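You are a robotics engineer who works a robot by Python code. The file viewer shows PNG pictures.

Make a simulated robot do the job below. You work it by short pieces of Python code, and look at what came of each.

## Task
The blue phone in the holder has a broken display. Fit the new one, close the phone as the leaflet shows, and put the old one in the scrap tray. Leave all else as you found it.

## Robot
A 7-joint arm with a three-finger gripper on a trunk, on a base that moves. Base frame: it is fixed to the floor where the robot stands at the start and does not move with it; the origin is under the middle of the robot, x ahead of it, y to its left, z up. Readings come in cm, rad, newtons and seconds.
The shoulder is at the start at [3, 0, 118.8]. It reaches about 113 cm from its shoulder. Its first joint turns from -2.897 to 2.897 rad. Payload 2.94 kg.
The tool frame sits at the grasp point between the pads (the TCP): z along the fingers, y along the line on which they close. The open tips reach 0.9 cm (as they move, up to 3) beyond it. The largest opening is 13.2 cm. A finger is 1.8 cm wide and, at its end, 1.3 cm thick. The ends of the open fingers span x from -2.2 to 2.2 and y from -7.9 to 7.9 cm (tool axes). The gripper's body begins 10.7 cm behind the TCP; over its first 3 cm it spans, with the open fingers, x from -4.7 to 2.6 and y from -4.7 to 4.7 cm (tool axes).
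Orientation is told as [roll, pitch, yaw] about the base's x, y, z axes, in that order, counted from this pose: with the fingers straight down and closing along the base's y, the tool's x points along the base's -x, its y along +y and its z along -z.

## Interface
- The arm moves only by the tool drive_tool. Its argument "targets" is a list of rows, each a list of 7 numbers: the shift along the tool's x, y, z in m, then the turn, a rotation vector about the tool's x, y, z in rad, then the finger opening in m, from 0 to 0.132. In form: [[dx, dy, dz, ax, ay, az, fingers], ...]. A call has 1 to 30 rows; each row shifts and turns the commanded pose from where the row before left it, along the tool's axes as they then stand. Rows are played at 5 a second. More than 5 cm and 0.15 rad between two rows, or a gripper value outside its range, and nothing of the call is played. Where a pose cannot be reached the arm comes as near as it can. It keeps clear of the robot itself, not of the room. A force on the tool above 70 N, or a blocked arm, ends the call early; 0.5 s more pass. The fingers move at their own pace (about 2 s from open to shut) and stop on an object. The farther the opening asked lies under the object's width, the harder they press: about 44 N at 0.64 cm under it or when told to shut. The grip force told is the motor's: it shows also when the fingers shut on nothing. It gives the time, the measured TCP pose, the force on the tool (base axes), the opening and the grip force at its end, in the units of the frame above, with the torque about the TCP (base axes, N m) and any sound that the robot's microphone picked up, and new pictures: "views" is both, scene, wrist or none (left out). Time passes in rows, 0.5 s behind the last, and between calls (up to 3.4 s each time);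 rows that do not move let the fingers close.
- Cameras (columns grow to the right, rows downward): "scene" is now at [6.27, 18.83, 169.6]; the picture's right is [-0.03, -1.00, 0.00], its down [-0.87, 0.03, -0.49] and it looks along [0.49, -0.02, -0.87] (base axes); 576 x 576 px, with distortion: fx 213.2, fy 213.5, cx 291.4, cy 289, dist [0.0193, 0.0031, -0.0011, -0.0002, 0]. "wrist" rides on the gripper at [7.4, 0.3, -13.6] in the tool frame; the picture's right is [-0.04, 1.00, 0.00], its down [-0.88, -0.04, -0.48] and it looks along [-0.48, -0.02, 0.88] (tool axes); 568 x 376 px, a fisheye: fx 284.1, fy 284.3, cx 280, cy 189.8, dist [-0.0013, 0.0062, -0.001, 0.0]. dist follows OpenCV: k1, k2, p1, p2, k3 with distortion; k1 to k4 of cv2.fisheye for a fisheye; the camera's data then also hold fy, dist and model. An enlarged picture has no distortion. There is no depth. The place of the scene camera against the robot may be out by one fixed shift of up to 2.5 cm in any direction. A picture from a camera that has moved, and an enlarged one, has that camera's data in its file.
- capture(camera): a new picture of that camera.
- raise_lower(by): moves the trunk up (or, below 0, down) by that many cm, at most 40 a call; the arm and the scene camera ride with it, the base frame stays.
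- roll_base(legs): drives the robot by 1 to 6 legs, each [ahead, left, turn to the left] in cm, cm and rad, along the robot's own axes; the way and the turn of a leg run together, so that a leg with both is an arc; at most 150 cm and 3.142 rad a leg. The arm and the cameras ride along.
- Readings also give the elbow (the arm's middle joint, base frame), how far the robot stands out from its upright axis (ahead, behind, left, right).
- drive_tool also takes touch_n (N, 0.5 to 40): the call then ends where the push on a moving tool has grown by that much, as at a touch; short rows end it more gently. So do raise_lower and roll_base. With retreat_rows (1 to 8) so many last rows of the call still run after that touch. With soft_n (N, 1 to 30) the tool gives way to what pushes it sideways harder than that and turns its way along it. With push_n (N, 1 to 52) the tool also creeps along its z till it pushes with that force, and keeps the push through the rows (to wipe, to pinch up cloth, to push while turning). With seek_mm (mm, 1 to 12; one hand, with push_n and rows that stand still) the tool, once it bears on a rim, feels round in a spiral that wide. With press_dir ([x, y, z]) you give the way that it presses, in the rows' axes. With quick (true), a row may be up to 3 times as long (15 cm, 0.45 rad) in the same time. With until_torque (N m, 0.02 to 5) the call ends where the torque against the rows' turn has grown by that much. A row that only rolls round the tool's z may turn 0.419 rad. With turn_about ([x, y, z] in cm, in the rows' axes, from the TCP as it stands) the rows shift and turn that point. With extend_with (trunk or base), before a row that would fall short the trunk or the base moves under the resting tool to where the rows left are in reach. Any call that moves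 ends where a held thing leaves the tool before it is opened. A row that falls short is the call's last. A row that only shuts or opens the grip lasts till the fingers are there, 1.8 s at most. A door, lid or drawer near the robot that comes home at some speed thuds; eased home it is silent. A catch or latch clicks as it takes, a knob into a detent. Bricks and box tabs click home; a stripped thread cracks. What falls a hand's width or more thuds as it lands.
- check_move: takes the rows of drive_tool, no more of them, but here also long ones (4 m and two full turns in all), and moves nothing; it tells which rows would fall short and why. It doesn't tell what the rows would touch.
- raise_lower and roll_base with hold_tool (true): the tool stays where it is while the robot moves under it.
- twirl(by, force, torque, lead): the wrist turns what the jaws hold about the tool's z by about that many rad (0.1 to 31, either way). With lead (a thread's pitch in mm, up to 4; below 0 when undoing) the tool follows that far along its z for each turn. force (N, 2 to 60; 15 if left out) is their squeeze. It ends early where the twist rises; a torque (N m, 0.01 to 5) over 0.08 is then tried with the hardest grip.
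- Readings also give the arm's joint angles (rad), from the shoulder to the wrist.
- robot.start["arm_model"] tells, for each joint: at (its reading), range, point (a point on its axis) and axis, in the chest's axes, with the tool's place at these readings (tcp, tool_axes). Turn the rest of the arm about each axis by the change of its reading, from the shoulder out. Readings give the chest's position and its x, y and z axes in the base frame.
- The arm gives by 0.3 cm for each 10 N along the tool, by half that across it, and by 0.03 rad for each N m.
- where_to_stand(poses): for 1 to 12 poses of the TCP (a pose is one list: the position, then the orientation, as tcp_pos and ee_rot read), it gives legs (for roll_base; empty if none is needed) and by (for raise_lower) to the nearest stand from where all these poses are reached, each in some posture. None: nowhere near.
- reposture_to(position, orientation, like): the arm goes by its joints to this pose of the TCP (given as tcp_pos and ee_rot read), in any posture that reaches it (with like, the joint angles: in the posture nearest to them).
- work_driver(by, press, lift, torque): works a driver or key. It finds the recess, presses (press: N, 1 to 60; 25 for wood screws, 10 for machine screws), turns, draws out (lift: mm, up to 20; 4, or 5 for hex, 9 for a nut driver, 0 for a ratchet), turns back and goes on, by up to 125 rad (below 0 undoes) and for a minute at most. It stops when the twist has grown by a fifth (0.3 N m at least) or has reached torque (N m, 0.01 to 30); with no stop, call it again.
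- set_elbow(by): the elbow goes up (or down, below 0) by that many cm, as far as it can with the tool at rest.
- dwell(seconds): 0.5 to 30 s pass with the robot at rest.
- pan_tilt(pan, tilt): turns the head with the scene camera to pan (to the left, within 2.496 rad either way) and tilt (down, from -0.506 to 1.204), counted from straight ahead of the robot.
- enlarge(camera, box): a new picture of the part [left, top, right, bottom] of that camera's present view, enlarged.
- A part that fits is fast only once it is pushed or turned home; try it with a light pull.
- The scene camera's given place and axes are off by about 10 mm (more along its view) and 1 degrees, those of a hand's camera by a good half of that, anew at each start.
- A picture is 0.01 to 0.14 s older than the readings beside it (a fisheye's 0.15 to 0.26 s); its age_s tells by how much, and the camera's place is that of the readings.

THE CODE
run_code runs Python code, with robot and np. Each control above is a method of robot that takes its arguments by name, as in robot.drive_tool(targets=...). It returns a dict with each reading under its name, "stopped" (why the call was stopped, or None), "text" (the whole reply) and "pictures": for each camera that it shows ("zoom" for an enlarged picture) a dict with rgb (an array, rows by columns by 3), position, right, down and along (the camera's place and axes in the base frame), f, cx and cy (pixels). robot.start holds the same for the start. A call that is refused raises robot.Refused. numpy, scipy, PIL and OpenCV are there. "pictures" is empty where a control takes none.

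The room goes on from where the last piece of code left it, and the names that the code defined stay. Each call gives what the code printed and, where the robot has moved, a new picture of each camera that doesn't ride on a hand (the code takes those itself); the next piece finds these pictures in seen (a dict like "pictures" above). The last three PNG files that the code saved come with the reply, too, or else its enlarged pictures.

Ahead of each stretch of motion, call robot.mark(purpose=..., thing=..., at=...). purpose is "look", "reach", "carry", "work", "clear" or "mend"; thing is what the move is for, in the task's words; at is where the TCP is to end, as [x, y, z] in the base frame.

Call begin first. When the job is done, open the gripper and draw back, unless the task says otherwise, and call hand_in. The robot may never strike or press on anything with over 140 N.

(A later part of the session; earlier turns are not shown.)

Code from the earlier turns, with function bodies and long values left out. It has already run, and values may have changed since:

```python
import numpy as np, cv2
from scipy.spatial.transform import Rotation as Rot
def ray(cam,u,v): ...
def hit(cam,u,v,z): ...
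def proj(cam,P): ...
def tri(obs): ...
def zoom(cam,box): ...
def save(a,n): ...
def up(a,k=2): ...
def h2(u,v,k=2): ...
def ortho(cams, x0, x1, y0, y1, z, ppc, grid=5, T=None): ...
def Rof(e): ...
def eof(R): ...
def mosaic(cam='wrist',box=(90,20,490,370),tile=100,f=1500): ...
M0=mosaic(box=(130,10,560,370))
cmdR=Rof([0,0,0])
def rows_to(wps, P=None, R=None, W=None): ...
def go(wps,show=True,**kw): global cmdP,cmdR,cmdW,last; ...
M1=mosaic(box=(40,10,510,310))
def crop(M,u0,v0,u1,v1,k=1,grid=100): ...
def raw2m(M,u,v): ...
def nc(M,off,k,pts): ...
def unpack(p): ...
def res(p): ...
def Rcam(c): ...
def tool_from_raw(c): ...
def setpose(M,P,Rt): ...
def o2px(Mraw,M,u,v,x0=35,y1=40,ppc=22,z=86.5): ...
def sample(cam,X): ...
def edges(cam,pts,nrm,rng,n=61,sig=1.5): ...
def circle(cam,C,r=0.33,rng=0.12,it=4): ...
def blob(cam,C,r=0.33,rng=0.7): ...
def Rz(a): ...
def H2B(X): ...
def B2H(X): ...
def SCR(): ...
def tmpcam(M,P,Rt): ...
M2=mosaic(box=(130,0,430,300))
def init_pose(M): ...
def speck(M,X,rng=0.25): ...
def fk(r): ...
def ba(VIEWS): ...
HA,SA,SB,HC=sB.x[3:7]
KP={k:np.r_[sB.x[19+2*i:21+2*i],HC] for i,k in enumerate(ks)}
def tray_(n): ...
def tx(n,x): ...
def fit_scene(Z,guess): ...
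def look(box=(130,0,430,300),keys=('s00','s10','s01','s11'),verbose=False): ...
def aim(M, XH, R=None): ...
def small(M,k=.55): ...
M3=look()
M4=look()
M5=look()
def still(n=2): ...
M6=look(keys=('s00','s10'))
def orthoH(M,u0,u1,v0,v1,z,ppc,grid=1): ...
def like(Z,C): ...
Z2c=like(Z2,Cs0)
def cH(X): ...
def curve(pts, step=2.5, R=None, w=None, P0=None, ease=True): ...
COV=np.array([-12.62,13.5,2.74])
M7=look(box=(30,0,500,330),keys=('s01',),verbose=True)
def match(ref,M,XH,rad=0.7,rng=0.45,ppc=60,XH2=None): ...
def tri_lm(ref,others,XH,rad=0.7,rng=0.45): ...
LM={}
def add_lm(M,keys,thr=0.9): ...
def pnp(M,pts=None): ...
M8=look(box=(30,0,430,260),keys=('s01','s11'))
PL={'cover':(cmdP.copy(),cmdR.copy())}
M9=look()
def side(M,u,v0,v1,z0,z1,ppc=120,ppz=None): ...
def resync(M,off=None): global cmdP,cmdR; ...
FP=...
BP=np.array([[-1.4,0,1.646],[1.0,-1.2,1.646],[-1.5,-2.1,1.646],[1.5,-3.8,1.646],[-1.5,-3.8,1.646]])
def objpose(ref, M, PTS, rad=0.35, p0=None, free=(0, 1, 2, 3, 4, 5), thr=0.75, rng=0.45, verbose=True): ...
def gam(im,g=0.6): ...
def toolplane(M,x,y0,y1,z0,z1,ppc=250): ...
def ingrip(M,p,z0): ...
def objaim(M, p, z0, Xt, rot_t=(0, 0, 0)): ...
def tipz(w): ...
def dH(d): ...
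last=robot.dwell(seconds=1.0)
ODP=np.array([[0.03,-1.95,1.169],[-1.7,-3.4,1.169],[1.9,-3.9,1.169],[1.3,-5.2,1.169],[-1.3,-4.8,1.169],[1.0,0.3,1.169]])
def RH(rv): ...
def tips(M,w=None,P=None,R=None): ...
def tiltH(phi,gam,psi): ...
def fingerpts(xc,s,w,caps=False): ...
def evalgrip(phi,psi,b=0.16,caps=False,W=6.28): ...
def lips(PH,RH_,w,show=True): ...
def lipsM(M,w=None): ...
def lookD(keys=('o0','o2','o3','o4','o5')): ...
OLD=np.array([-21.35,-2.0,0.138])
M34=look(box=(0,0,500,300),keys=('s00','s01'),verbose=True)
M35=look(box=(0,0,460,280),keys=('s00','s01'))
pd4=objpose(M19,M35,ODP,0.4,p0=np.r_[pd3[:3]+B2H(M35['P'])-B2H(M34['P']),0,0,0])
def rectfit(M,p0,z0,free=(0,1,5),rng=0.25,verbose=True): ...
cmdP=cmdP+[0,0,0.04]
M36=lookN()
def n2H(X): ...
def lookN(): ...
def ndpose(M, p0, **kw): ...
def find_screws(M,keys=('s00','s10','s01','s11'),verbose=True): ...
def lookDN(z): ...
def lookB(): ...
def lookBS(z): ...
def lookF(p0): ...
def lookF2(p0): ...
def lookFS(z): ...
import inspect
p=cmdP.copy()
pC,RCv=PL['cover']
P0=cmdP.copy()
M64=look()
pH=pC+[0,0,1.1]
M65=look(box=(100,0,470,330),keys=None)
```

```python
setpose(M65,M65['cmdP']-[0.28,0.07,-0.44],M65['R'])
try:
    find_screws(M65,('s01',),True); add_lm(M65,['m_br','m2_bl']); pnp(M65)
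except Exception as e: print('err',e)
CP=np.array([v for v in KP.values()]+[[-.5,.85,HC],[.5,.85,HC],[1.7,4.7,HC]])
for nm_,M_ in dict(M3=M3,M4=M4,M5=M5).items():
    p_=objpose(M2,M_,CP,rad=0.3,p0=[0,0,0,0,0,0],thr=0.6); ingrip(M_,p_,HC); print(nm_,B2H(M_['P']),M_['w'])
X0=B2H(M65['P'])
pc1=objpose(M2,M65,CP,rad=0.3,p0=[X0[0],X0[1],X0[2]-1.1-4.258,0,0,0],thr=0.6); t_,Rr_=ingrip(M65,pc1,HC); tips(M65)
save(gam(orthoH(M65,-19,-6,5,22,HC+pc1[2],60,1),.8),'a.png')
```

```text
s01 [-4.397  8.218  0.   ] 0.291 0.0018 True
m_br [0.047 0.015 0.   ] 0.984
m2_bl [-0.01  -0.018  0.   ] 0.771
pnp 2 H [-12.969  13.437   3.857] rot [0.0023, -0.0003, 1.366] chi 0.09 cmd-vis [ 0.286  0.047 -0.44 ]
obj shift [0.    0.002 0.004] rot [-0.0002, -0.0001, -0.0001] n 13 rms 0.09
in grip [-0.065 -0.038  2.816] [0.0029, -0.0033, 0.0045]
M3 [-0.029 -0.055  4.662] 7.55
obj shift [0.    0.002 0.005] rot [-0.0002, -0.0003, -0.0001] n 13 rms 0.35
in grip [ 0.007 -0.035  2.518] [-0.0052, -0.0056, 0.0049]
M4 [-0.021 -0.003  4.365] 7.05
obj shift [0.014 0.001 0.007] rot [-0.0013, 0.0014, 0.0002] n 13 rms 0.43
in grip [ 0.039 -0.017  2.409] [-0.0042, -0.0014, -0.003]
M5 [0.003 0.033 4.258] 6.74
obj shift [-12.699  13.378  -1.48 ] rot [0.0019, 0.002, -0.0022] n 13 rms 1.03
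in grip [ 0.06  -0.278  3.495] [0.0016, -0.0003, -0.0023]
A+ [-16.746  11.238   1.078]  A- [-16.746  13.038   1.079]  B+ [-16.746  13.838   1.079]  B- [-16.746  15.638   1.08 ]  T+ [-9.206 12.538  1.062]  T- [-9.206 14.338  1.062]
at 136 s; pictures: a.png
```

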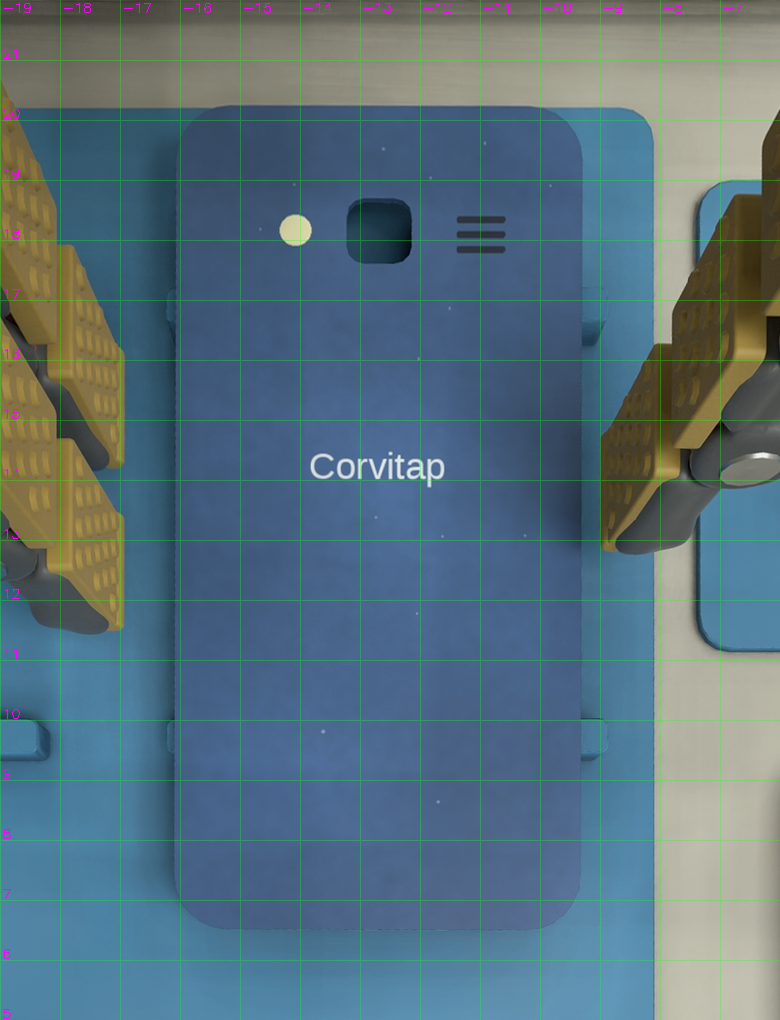

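```python
Xc=np.array([pc1[0]-0.018,pc1[1],HC+pc1[2]+2.47])
p,R=aim(M65,Xc,RH(pc1[3:]*[0,0,1])@M65['R']@Rot.from_rotvec([0,0,0]).as_matrix())
print(p,eof(R))
r=go(curve([p+[0,0,.7],p],0.4,None,None)+[still(3)])
def cpose(M,p0,verbose=True):
    # cover pose from its specks and flash (centroids)
    c0=np.array([0,0,HC]); p=objpose(M2,M,CP,rad=0.3,p0=p0,thr=0.6,verbose=False)
    return objpose(M2h,hp(M),CP,rad=0.22,p0=p,thr=0.5,rng=0.15,verbose=verbose)
def hp(M):
    N=dict(M); g=M['rgb'].astype('f4'); N['rgb']=np.clip(128+1.5*(g-cv2.GaussianBlur(g,(0,0),8)),0,255).astype('u1'); return N
M2h=hp(M2)
M66=look(box=(100,0,470,330),keys=None); setpose(M66,M66['cmdP']-(M65['cmdP']-M65['P']),M66['R'])
find_screws(M66,('s01',),True); add_lm(M66,['m_br']); pnp(M66)
pc2=cpose(M66,pc1); ingrip(M66,pc2,HC); tips(M66)
save(small(M66),'a.png')
```

```text
[56.834 27.863 88.262] [-0.003 -0.003  1.361]
cmd [56.834 27.863 88.262] [-0.003 -0.003  1.363] 7.6 | stopped None
t: 137.1 tcp_pos: [56.75, 27.95, 88.53] ee_rot: [0.002, -0.005, 1.363] wrist_force: [0.5, -0.5, -0.4] mean force: [0.44, 0.0, -0.07] torque: [-0.02, 0.02, -0.05] gripper_width: 7.54 gripper_force: 0.0
s01 [-4.48   8.246  0.   ] 0.291 0.0023 True
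m_br [-0.042 -0.     0.   ] 0.976
pnp 2 H [-12.663  13.369   2.879] rot [0.0019, -0.0003, 1.3655] chi 0.06 cmd-vis [ 0.235  0.067 -0.488]
obj shift [-12.701  13.381  -1.485] rot [0.0007, 0.0005, -0.0028] n 13 rms 0.26
in grip [-0.011  0.033  2.522] [0.0004, -0.0014, -0.0024]
A+ [-16.439  11.171   0.1  ]  A- [-16.438  12.971   0.1  ]  B+ [-16.438  13.771   0.101]  B- [-16.437  15.571   0.101]  T+ [-8.898 12.468  0.086]  T- [-8.898 14.268  0.086]
at 137 s; pictures: scene, a.png
```

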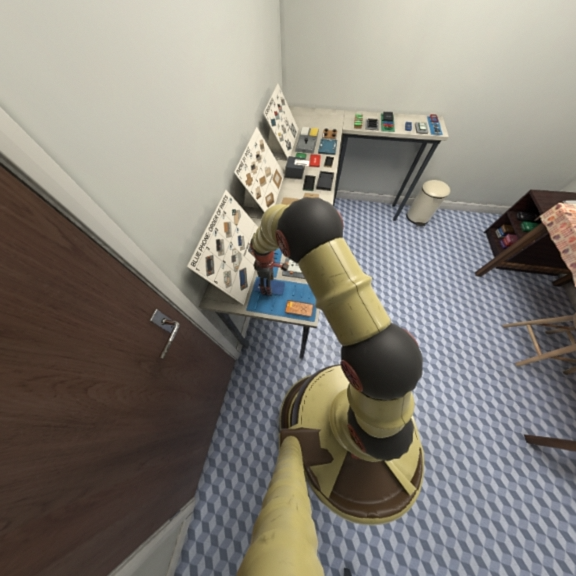

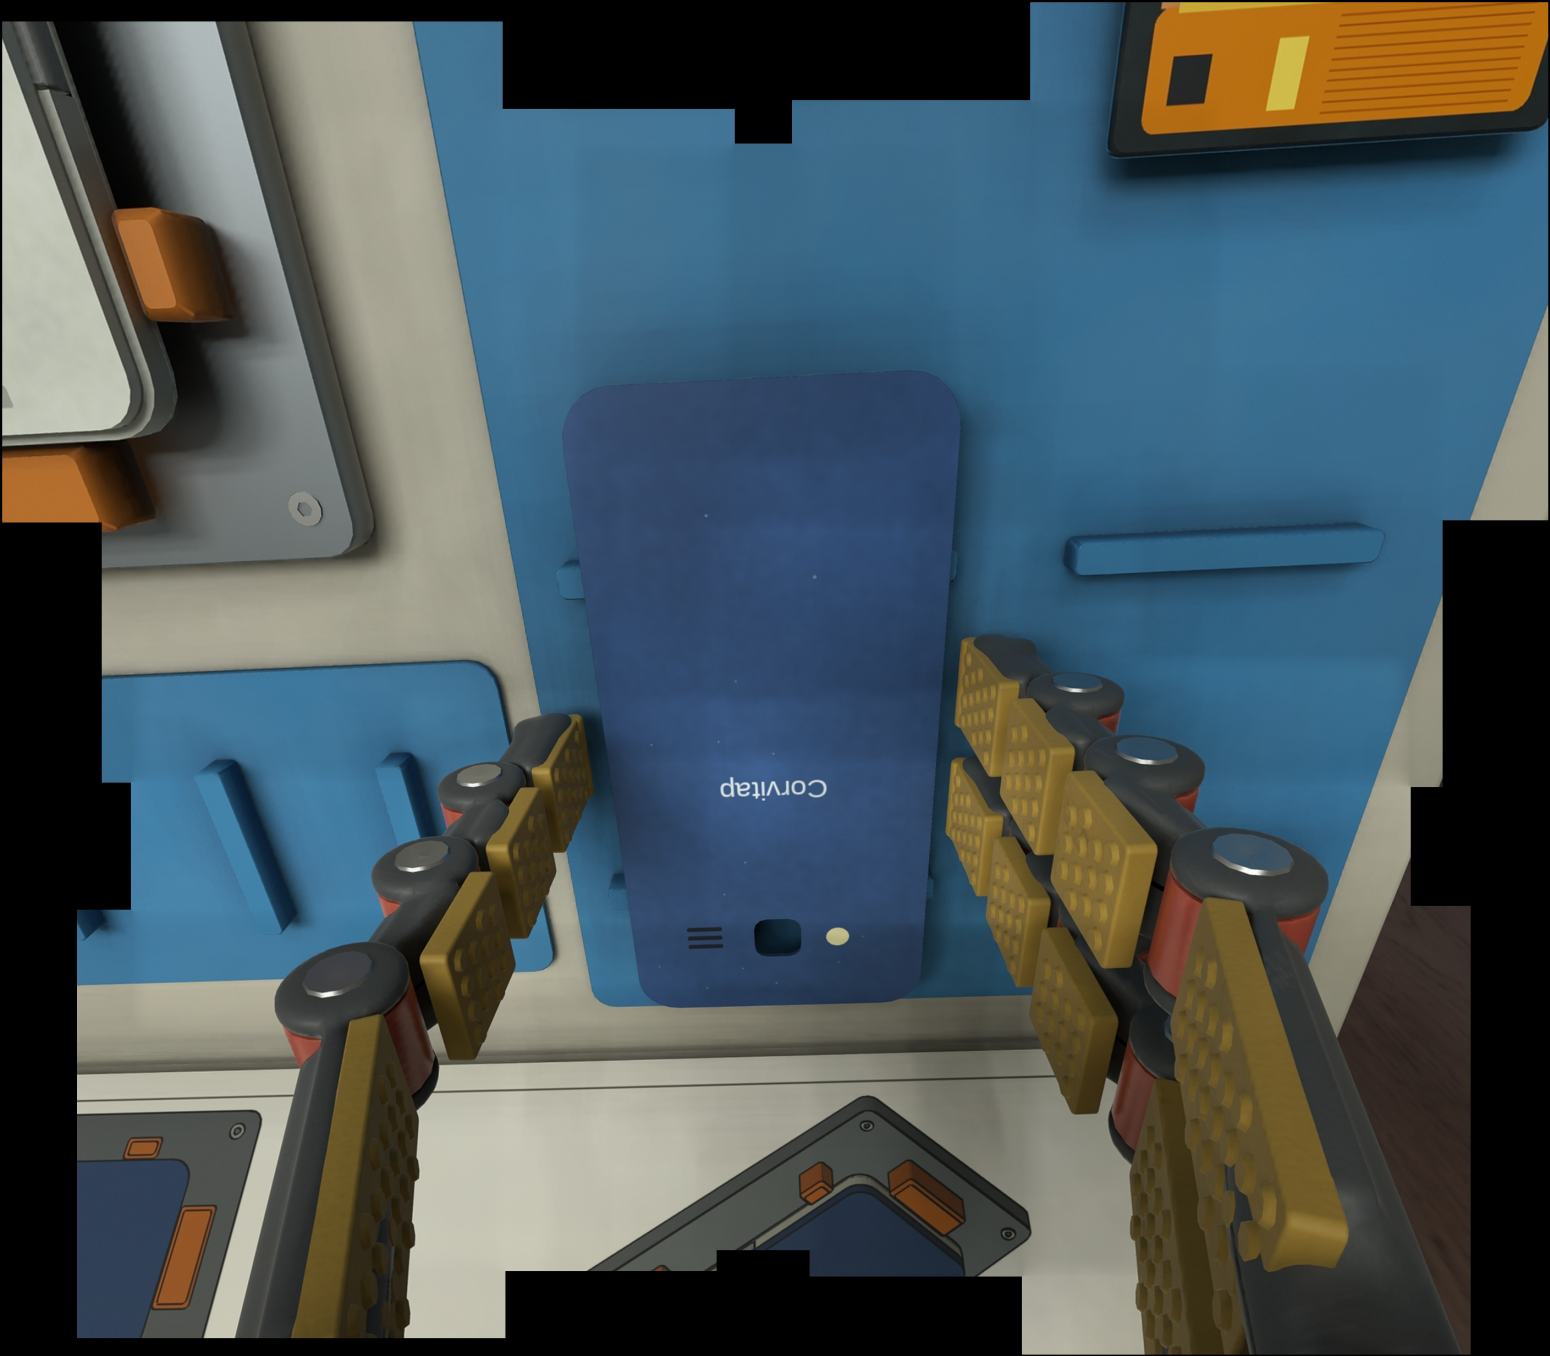

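```python
r=go([(cmdP+dH([-0.02,0,-0.07]),None,6.3,1,1),still(5)])
M67=look(box=(100,0,470,330),keys=None); setpose(M67,M67['cmdP']-(M66['cmdP']-M66['P']),M67['R'])
find_screws(M67,('s01',),True); add_lm(M67,['m_br']); pnp(M67)
pc3=cpose(M67,pc2); ingrip(M67,pc3,HC); tips(M67)
save(small(M67),'a.png')
```

```text
cmd [56.815 27.867 88.192] [-0.003 -0.003  1.363] 6.3 | stopped None
t: 139.1 tcp_pos: [56.53, 27.94, 88.5] ee_rot: [0.002, -0.003, 1.364] wrist_force: [0.5, -0.4, -0.5] mean force: [0.05, 0.18, 0.01] torque: [-0.06, 0.01, 0.01] gripper_width: 6.76 gripper_force: 26.0
s01 [-4.32   8.276  0.   ] 0.292 0.0019 True
m_br [0.085 0.077 0.   ] 0.963
pnp 2 H [-12.742  13.346   2.786] rot [0.0037, 0.0006, 1.3667] chi 0.03 cmd-vis [ 0.298  0.077 -0.464]
obj shift [-12.735  13.357  -1.492] rot [0.0014, 0.0022, -0.0012] n 13 rms 0.21
in grip [-0.012 -0.016  2.435] [0.0019, -0.0015, -0.002]
A+ [-16.132  11.142  -0.094]  A- [-16.133  12.942  -0.095]  B+ [-16.134  13.742  -0.096]  B- [-16.135  15.542  -0.097]  T+ [-9.373 12.447 -0.12 ]  T- [-9.374 14.247 -0.121]
at 139 s; pictures: scene, a.png
```

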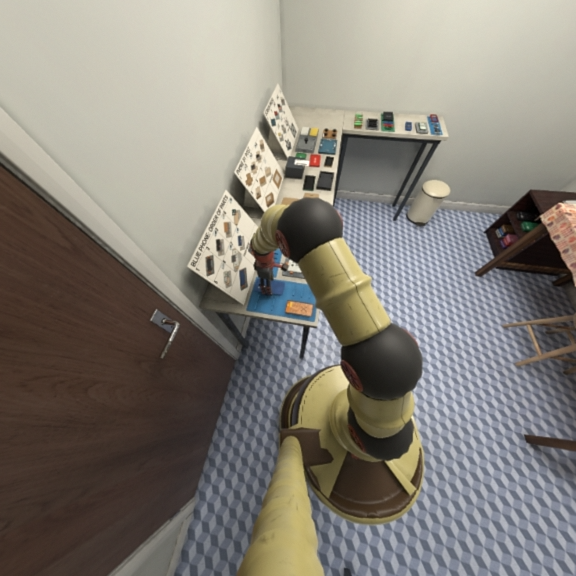

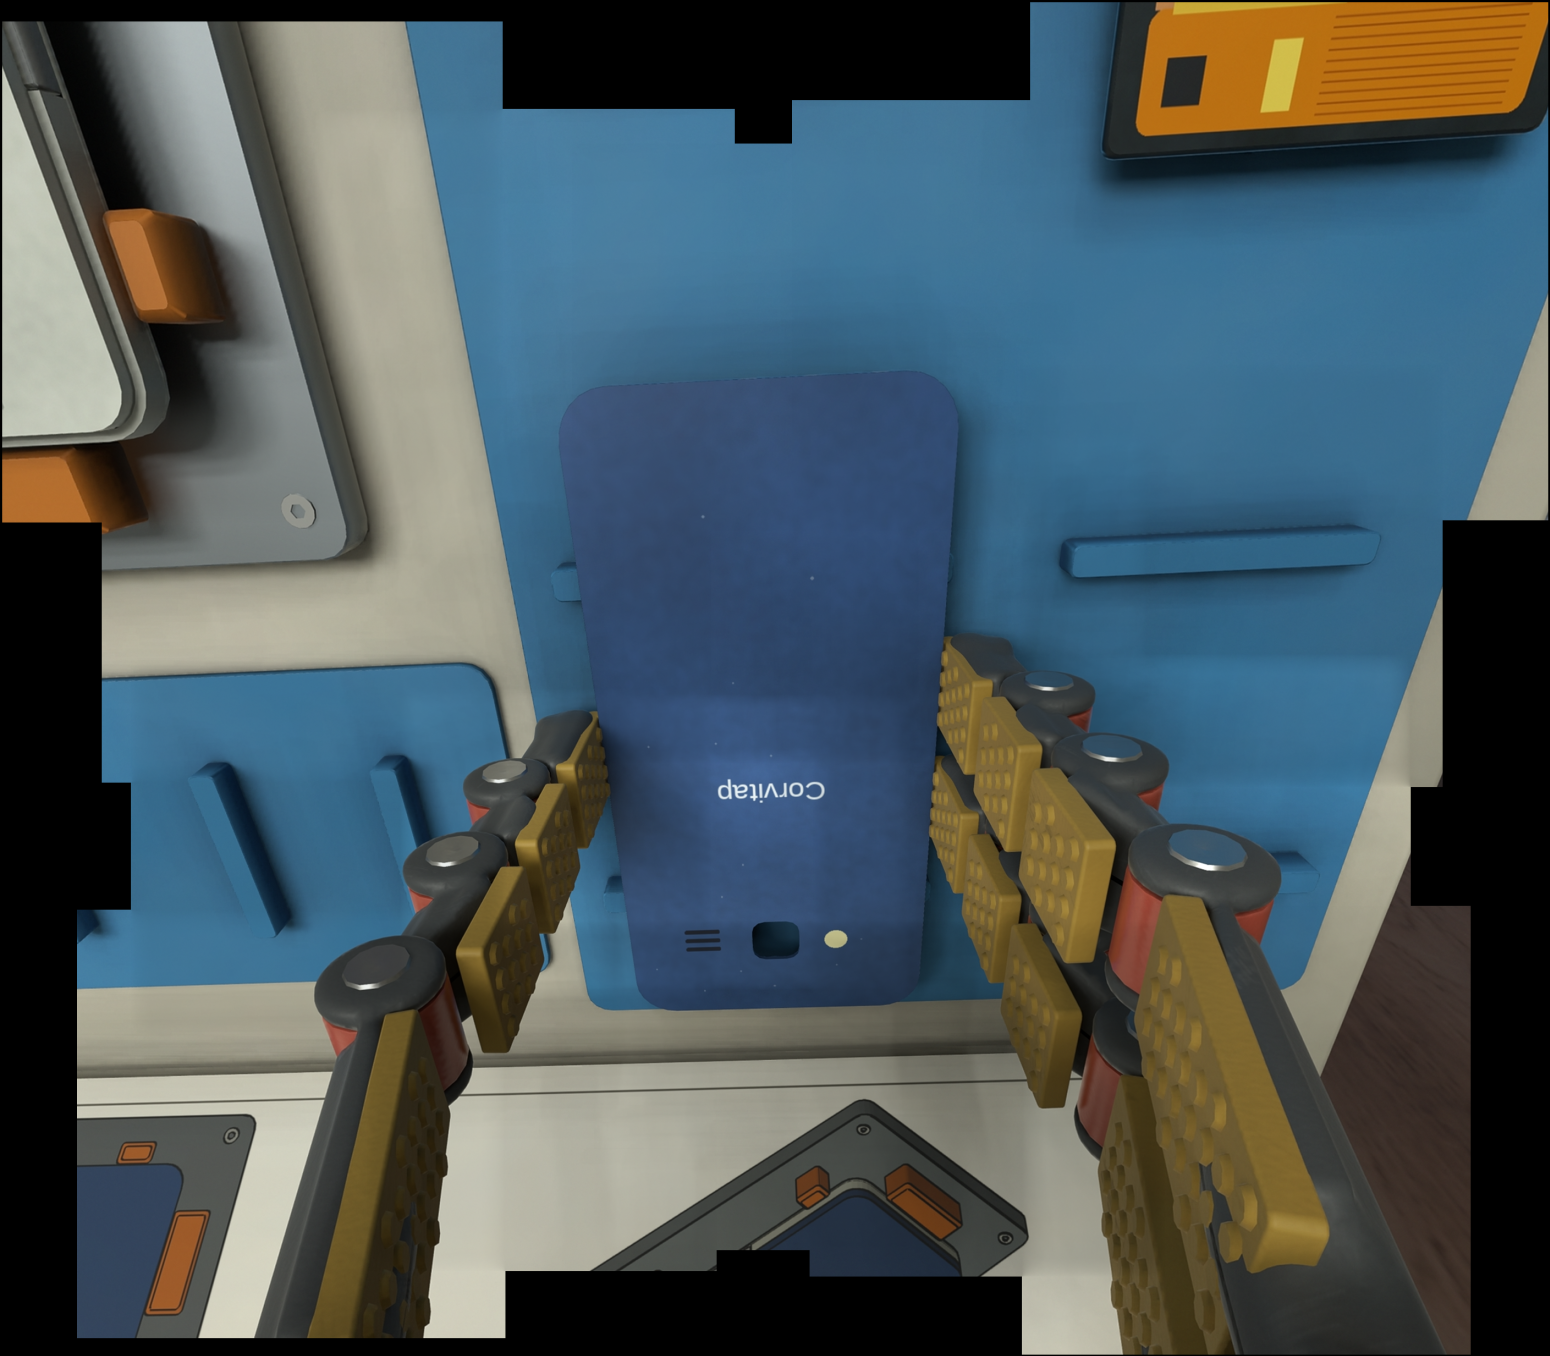

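```python
p,R=objaim(M67,pc3,HC,[0,0,HC+0.62]); print(p,eof(R))
robot.mark(purpose='carry',thing='back cover',at=[float(x) for x in p+[0,0,-.62]])
r=go(curve([cmdP+[0,0,4.5],p+dH([-.6,.6,3.0]),p],2.5,R,None)+[still(3)])
def lookC(z):
    M=look(); p=cpose(M,[0,0,z,0,0,0]); ingrip(M,p,HC); print(last['joint angles'])
    save(gam(orthoH(M,-5,5,-8,8,HC+p[2],70,0),.8),'a.png'); return M,p
M68,pc4=lookC(0.62); save(zoom('scene',[284,248,318,282]),'b.png')
```

```text
[66.562 12.203 90.304] [-0.005 -0.001  1.364]
cmd [66.562 12.203 90.304] [-0.005 -0.001  1.364] 6.3 | stopped None
t: 142.0 tcp_pos: [66.38, 12.26, 90.65] ee_rot: [0.002, -0.003, 1.364] wrist_force: [0.7, -0.3, 0.0] mean force: [0.29, -0.16, -0.3] torque: [0.03, -0.03, 0.01] gripper_width: 6.76 gripper_force: 25.6
pnp 4 H [0.029 0.026 4.793] rot [0.0044, 0.0022, 1.3652] chi 0.1 cmd-vis [ 0.25   0.053 -0.36 ]
pnp 4 H [0.029 0.026 4.793] rot [0.0044, 0.0022, 1.3652] chi 0.11 cmd-vis [ 0.25   0.053 -0.36 ]
obj shift [0.036 0.031 0.518] rot [-0.0011, 0.0024, -0.0033] n 13 rms 0.06
in grip [-0.01  -0.018  2.433] [0.0011, -0.002, -0.0026]
[-0.187, 0.539, 0.522, 1.342, 0.007, 0.735, -1.182]
at 142 s; pictures: scene, a.png, b.png
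```

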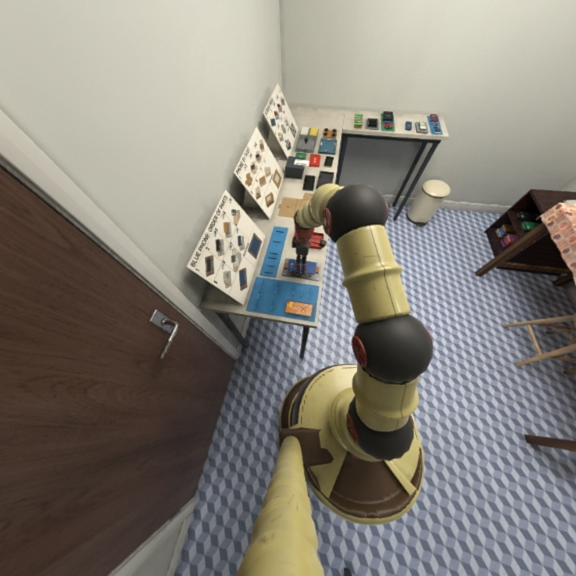

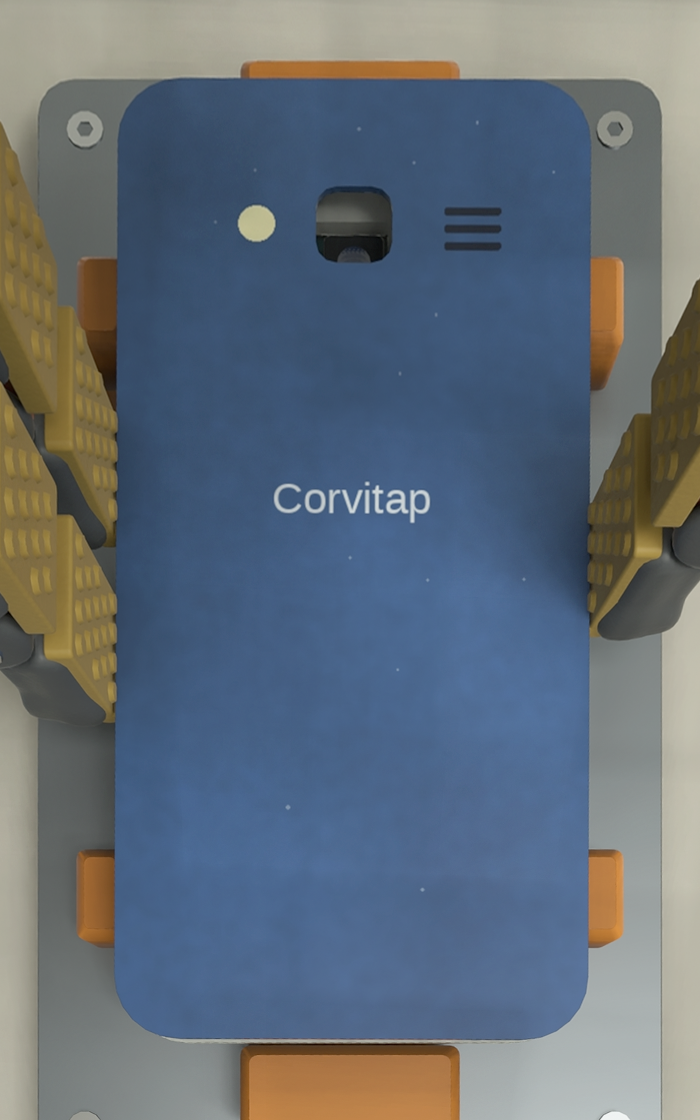

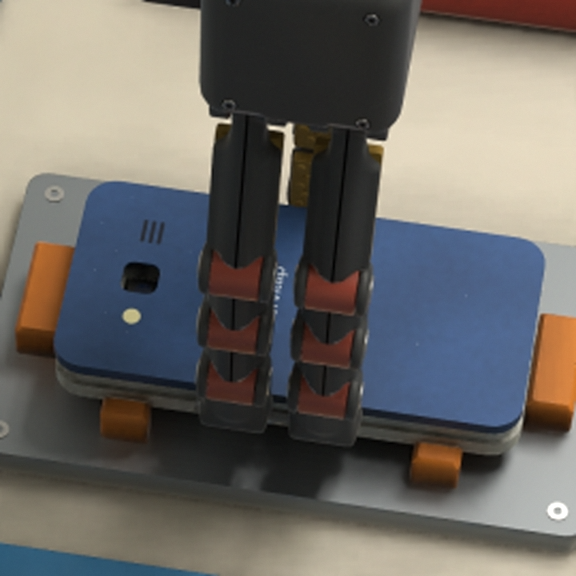

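```python
p=cmdP+dH([-0.02,-0.03,-0.15]); R=Rz(0.003)@cmdR
r=go([(p,R,None,.2),(p+[0,0,-.22],None,None,.1),still(3)],touch_n=3)
M69,pc5=lookC(0.2)
```

```text
cmd [66.536 12.177 89.934] [-0.005 -0.001  1.367] 6.3 | stopped None
t: 143.6 tcp_pos: [66.38, 12.2, 90.36] ee_rot: [0.002, -0.003, 1.364] wrist_force: [1.6, -0.3, 1.0] mean force: [-0.06, -0.03, -0.24] torque: [0.0, -0.01, 0.02] gripper_width: 6.76 gripper_force: 25.4
pnp 4 H [-0.014  0.025  4.476] rot [0.0043, 0.0019, 1.3653] chi 0.14 cmd-vis [ 0.267  0.02  -0.413]
pnp 4 H [-0.014  0.025  4.476] rot [0.0043, 0.0019, 1.3653] chi 0.14 cmd-vis [ 0.267  0.02  -0.413]
obj shift [-0.007  0.031  0.2  ] rot [-0.0007, 0.0024, -0.0032] n 13 rms 0.27
in grip [-0.011 -0.018  2.434] [0.0011, -0.0018, -0.0025]
[-0.187, 0.543, 0.524, 1.342, 0.007, 0.73, -1.182]
at 144 s; pictures: scene, a.png
```

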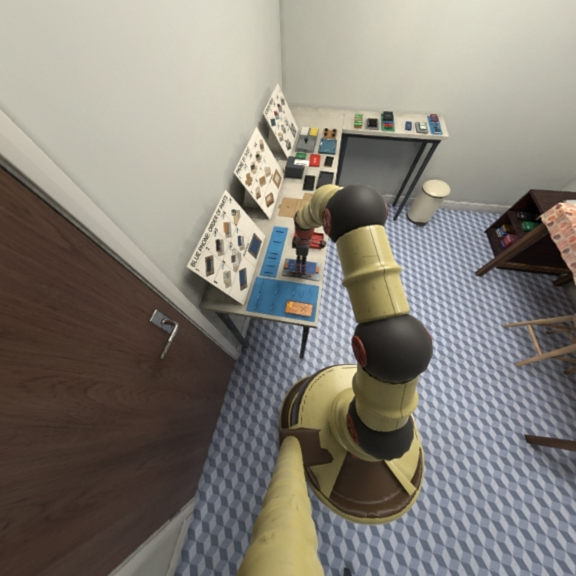

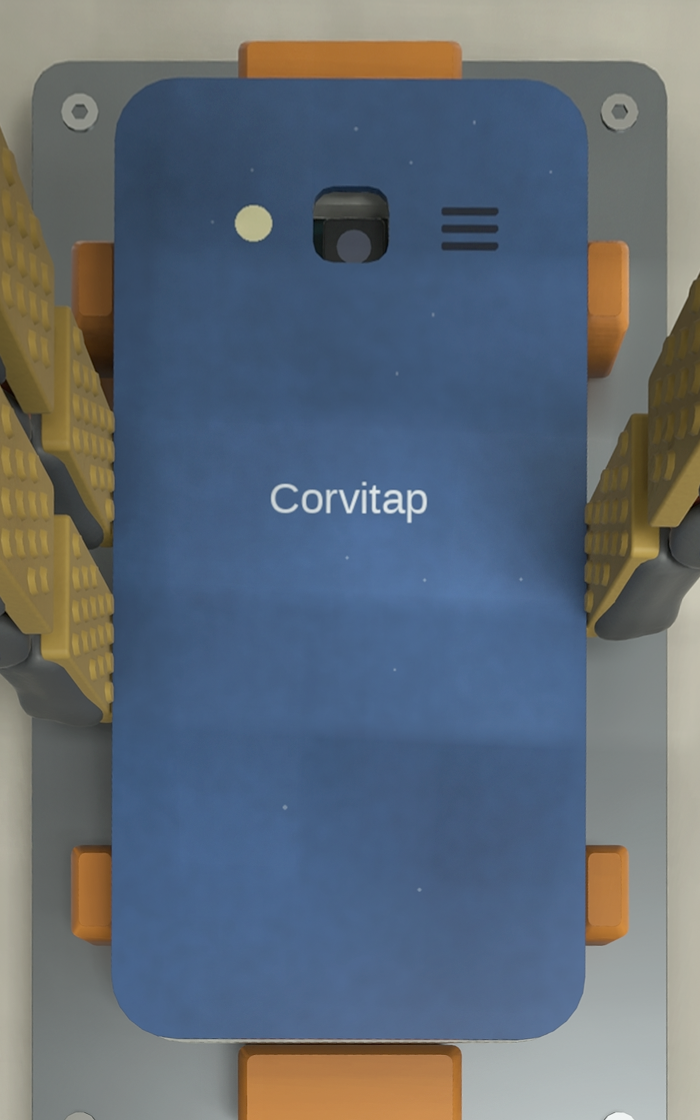

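```python
p=cmdP+dH([0.0,-0.01,-0.65])
robot.mark(purpose='work',thing='back cover',at=[float(x) for x in p])
r=go([(p,None,None,.1),still(3)],touch_n=25)
M70,pc6=lookC(0.03)
```

```text
cmd [66.534 12.168 89.284] [-0.005 -0.001  1.367] 6.3 | stopped None
t: 145.8 tcp_pos: [66.31, 12.23, 90.0] ee_rot: [0.001, -0.003, 1.364] wrist_force: [-4.5, -0.2, 10.7] mean force: [-3.75, -0.35, 10.65] torque: [-0.03, 0.01, 0.03] gripper_width: 6.79 gripper_force: 25.7 heard: snap
pnp 4 H [-0.005 -0.003  4.273] rot [0.0032, 0.0016, 1.3655] chi 0.14 cmd-vis [ 0.261  0.04  -0.86 ]
pnp 4 H [-0.005 -0.003  4.273] rot [0.0032, 0.0016, 1.3655] chi 0.14 cmd-vis [ 0.262  0.039 -0.86 ]
obj shift [0.002 0.003 0.001] rot [-0.0006, 0.0009, -0.0032] n 13 rms 0.07
in grip [-0.01  -0.014  2.431] [0.001, -0.0023, -0.0027]
[-0.187, 0.553, 0.524, 1.333, 0.007, 0.728, -1.183]
at 146 s; pictures: scene, a.png
```

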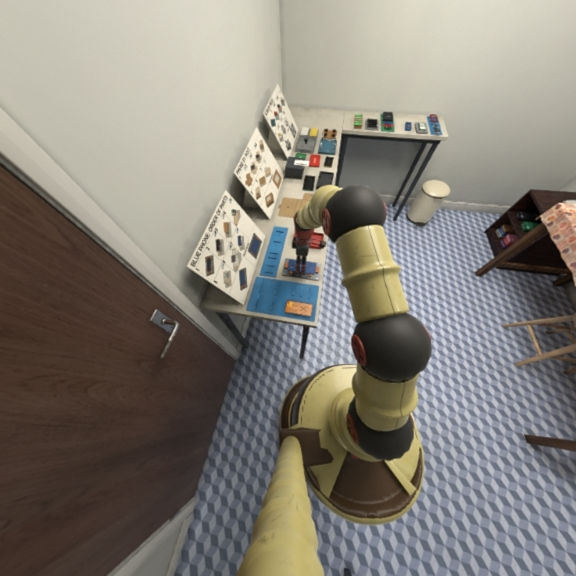

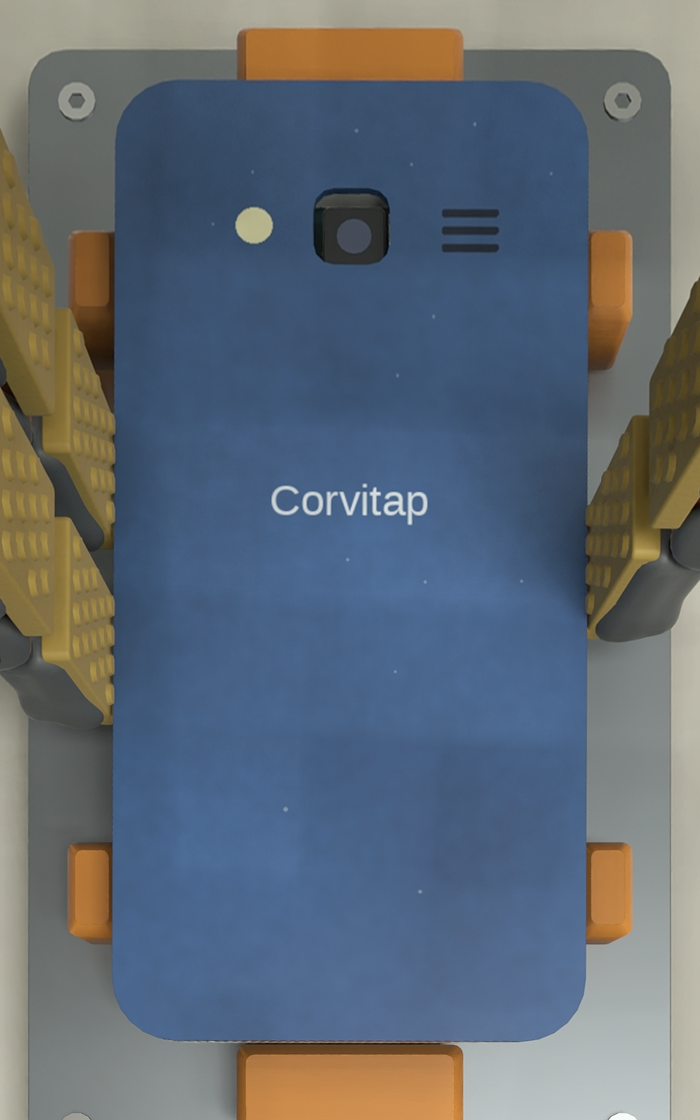

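```python
p=cmdP.copy(); p[2]=89.90
robot.mark(purpose='work',thing='back cover',at=[float(x) for x in p])
r=go([(p,None,None,.2),still(4)])
M71,pc7=lookC(0.0)
```

```text
cmd [66.534 12.168 89.9  ] [-0.005 -0.001  1.367] 6.3 | stopped None
t: 147.5 tcp_pos: [66.31, 12.23, 90.0] ee_rot: [0.001, -0.003, 1.364] wrist_force: [0.6, 0.4, -3.6] mean force: [-0.58, 0.16, -2.48] torque: [0.01, -0.02, 0.02] gripper_width: 6.75 gripper_force: 25.2
pnp 4 H [-0.007 -0.004  4.279] rot [0.0034, 0.0014, 1.3655] chi 0.12 cmd-vis [ 0.264  0.04  -0.249]
pnp 4 H [-0.007 -0.004  4.278] rot [0.0034, 0.0013, 1.3656] chi 0.11 cmd-vis [ 0.264  0.04  -0.249]
obj shift [0.001 0.002 0.005] rot [-0.0003, 0.0014, -0.003] n 13 rms 0.05
in grip [-0.01  -0.016  2.432] [0.001, -0.002, -0.0026]
[-0.187, 0.545, 0.525, 1.342, 0.007, 0.724, -1.183]
at 148 s; pictures: scene, a.png
```

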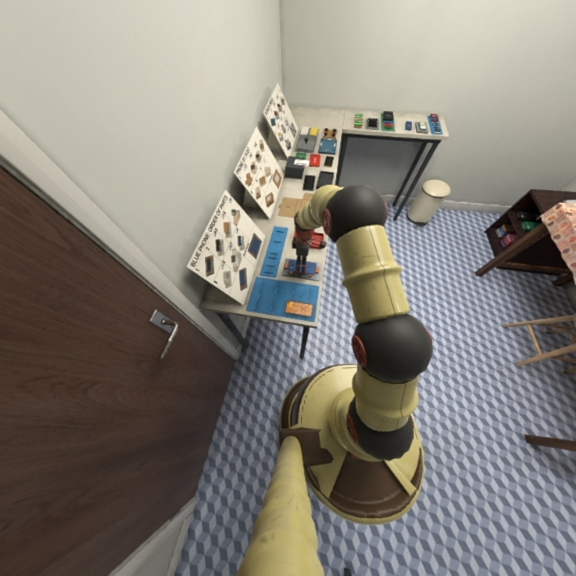

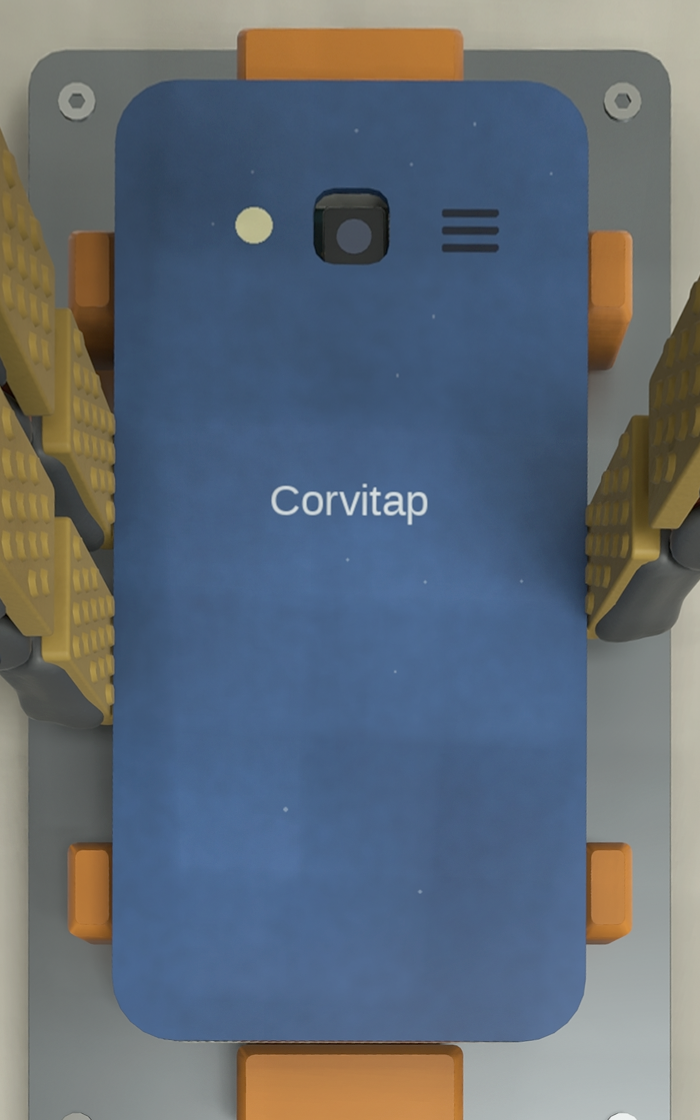

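```python
P0=cmdP.copy()
robot.mark(purpose='clear',thing='back cover',at=[float(x) for x in P0+[0,0,2.0]])
r=go([(P0+[0,0,-.14],None,7.5,1,1),still(3),(P0+[0,0,.5],None,None,.5),(P0+[0,0,2.0],None,None,.8),still(1)])
M72=look(box=(0,0,430,330)); pc8=cpose(M72,[0,0,0,0,0,0])
save(gam(orthoH(M72,-6,28,-12,12,-0.84,35,1),.8),'a.png'); save(zoom('scene',[284,248,318,282]),'b.png'); save(small(M72,.45),'c.png')
```

```text
cmd [66.534 12.168 91.9  ] [-0.005 -0.001  1.367] 7.5 | stopped None
t: 149.6 tcp_pos: [66.43, 12.17, 92.17] ee_rot: [0.002, -0.002, 1.364] wrist_force: [-0.2, 0.0, -0.2] torque: [-0.01, 0.01, 0.01] gripper_width: 7.55 gripper_force: 0.0
pnp 4 H [0.012 0.096 6.431] rot [0.0027, 0.0016, 1.3658] chi 0.05 cmd-vis [ 0.225 -0.054 -0.401]
pnp 4 H [0.012 0.096 6.431] rot [0.0028, 0.0016, 1.3658] chi 0.04 cmd-vis [ 0.225 -0.054 -0.401]
obj shift [0.003 0.002 0.001] rot [0.0, 0.0005, -0.0029] n 13 rms 0.66
at 150 s; pictures: scene, a.png, b.png
```

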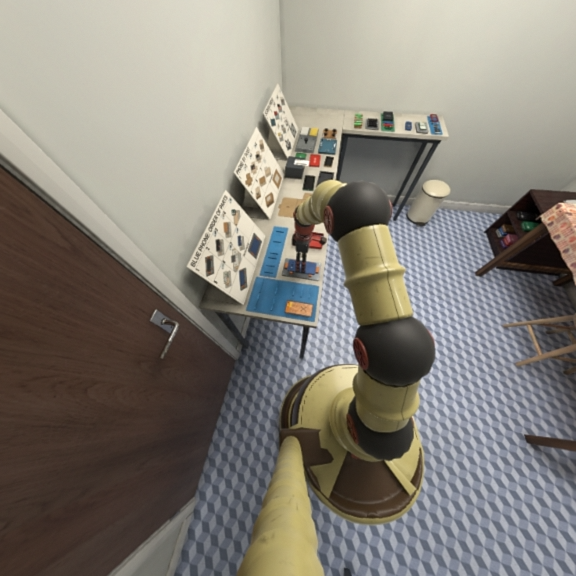

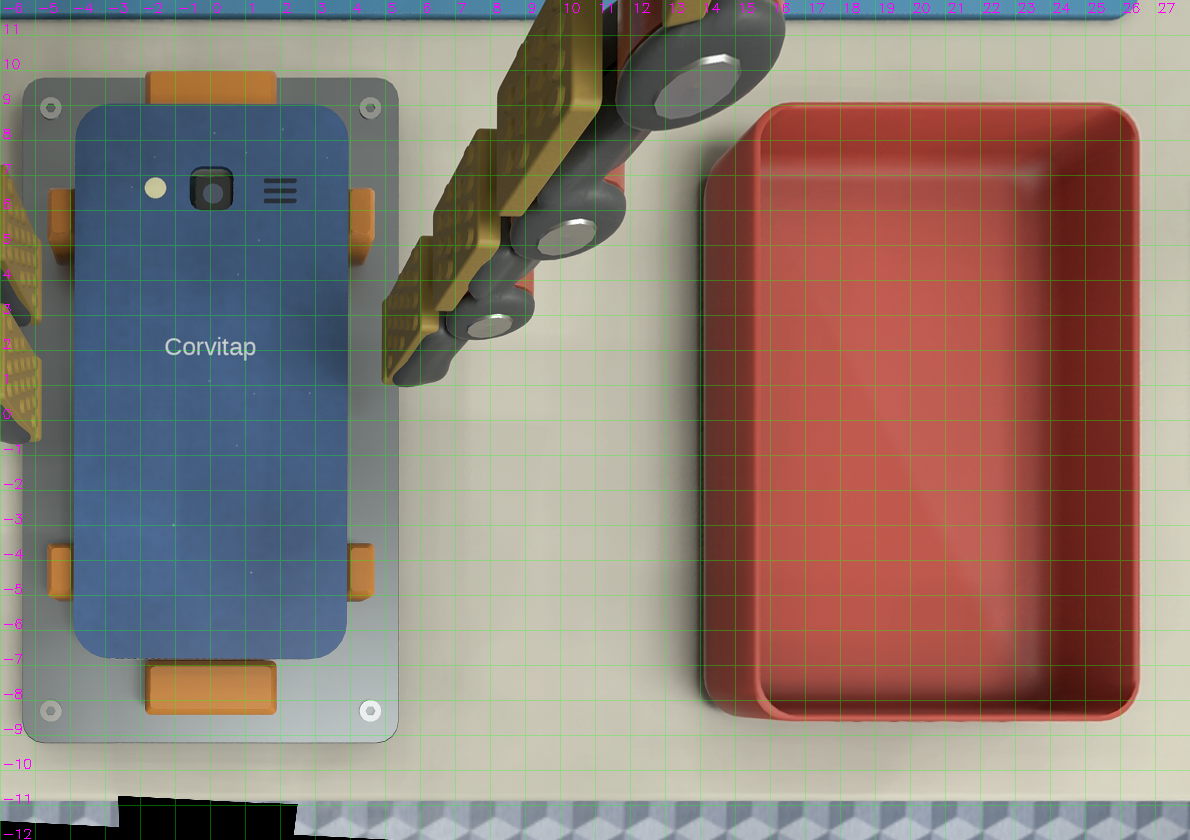

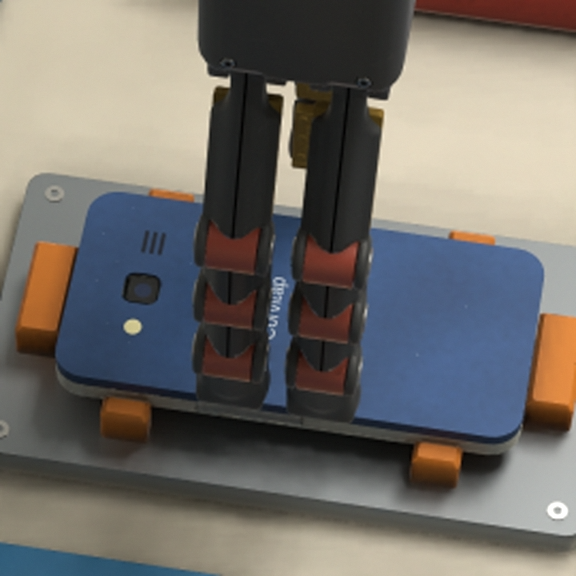

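```python
print(B2H(M72['position']),B2H(M1['position']),B2H(M36['position']))
for z_ in (1.0,1.3):
    pass
a=np.hstack([gam(orthoH(M_,12,26,-10,9,1.15,40,1),.8) for M_ in (M72,M1,M36)])
save(a,'a.png'); save(Z2c,'b.png')
```

```text
[-0.087 -7.245 19.209] [-2.517 -8.29  26.117] [-11.827 -13.6    12.346]
at 150 s; pictures: a.png, b.png
```

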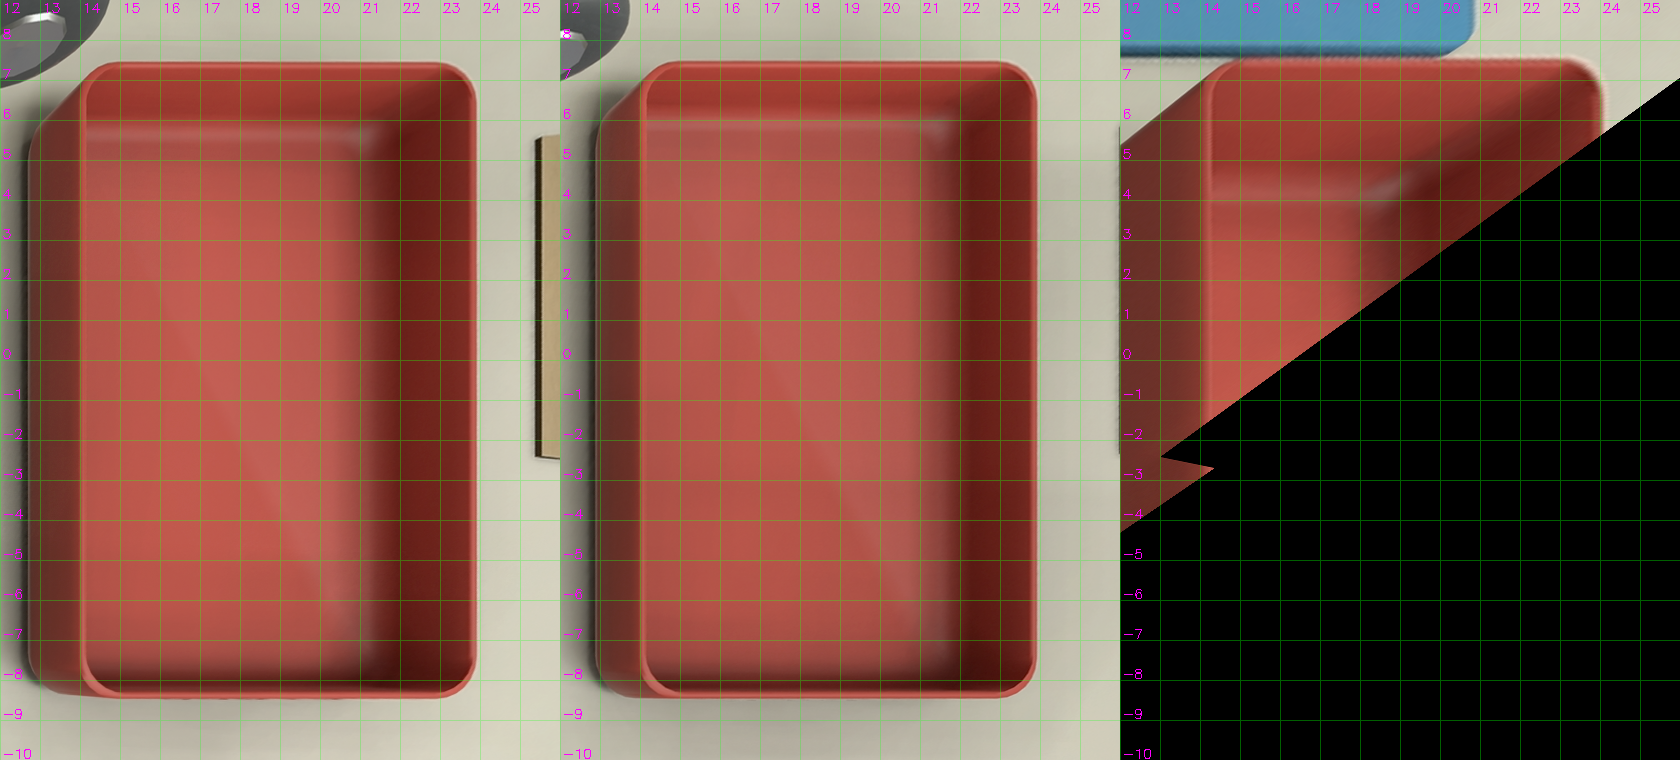

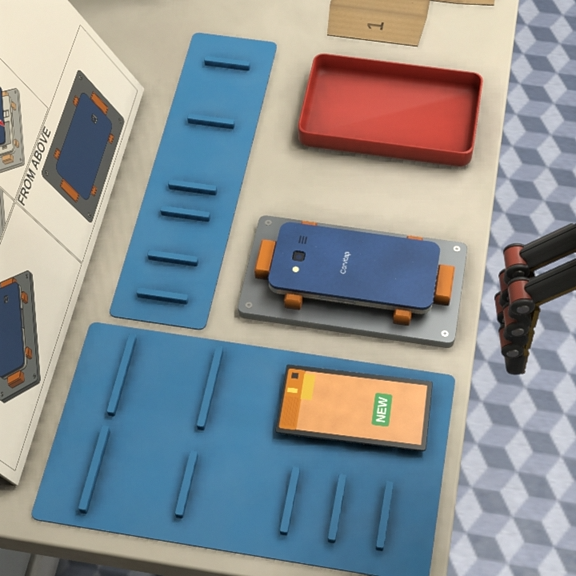

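```python
a=np.hstack([toolplane(M72,0.9,-7.0,-3.2,-1.6,3.4,160),toolplane(M72,2.2,3.2,7.0,-1.6,3.4,160)]); save(a,'a.png')
U,Z=np.meshgrid(np.arange(13,25,1/70),np.arange(2.5,-2,-1/70)); save(gam(sample(M0,H2B(np.stack([U,-8.43+0*U,Z],-1)))),'b.png')
print(pd4,ODP,OLD,PL.keys())
print({k:(list(M_['ft'].keys()),B2H(M_['P']),M_['cmdP']-M_['P'],eof(M_['cmdR']),eof(M_['R'])) for k,M_ in dict(M34=M34,M35=M35).items()})
save(gam(orthoH(M35,-28,-14,-11,7,0.138,55,1),.8),'c.png')
```

```text
[-21.23   -2.102  -1.018   0.     -0.002   0.001] [[ 0.03  -1.95   1.169]
 [-1.7   -3.4    1.169]
 [ 1.9   -3.9    1.169]
 [ 1.3   -5.2    1.169]
 [-1.3   -4.8    1.169]
 [ 1.     0.3    1.169]] [-21.35   -2.      0.138] dict_keys(['cover', 'frame', 'board'])
{'M34': (['s00', 's01', 'd_00', 'd_10'], array([-21.368,  -1.451,   3.763]), array([ 0.297, -0.025, -0.512]), array([ 0.08 , -0.438,  1.278]), array([ 0.085, -0.435,  1.276])), 'M35': (['s00', 's01', 'd_00', 'd_10'], array([-20.942,  -1.616,   3.329]), array([ 0.15 ,  0.105, -0.563]), array([ 0.08 , -0.438,  1.278]), array([ 0.086, -0.435,  1.276]))}
at 150 s; pictures: a.png, b.png, c.png
```

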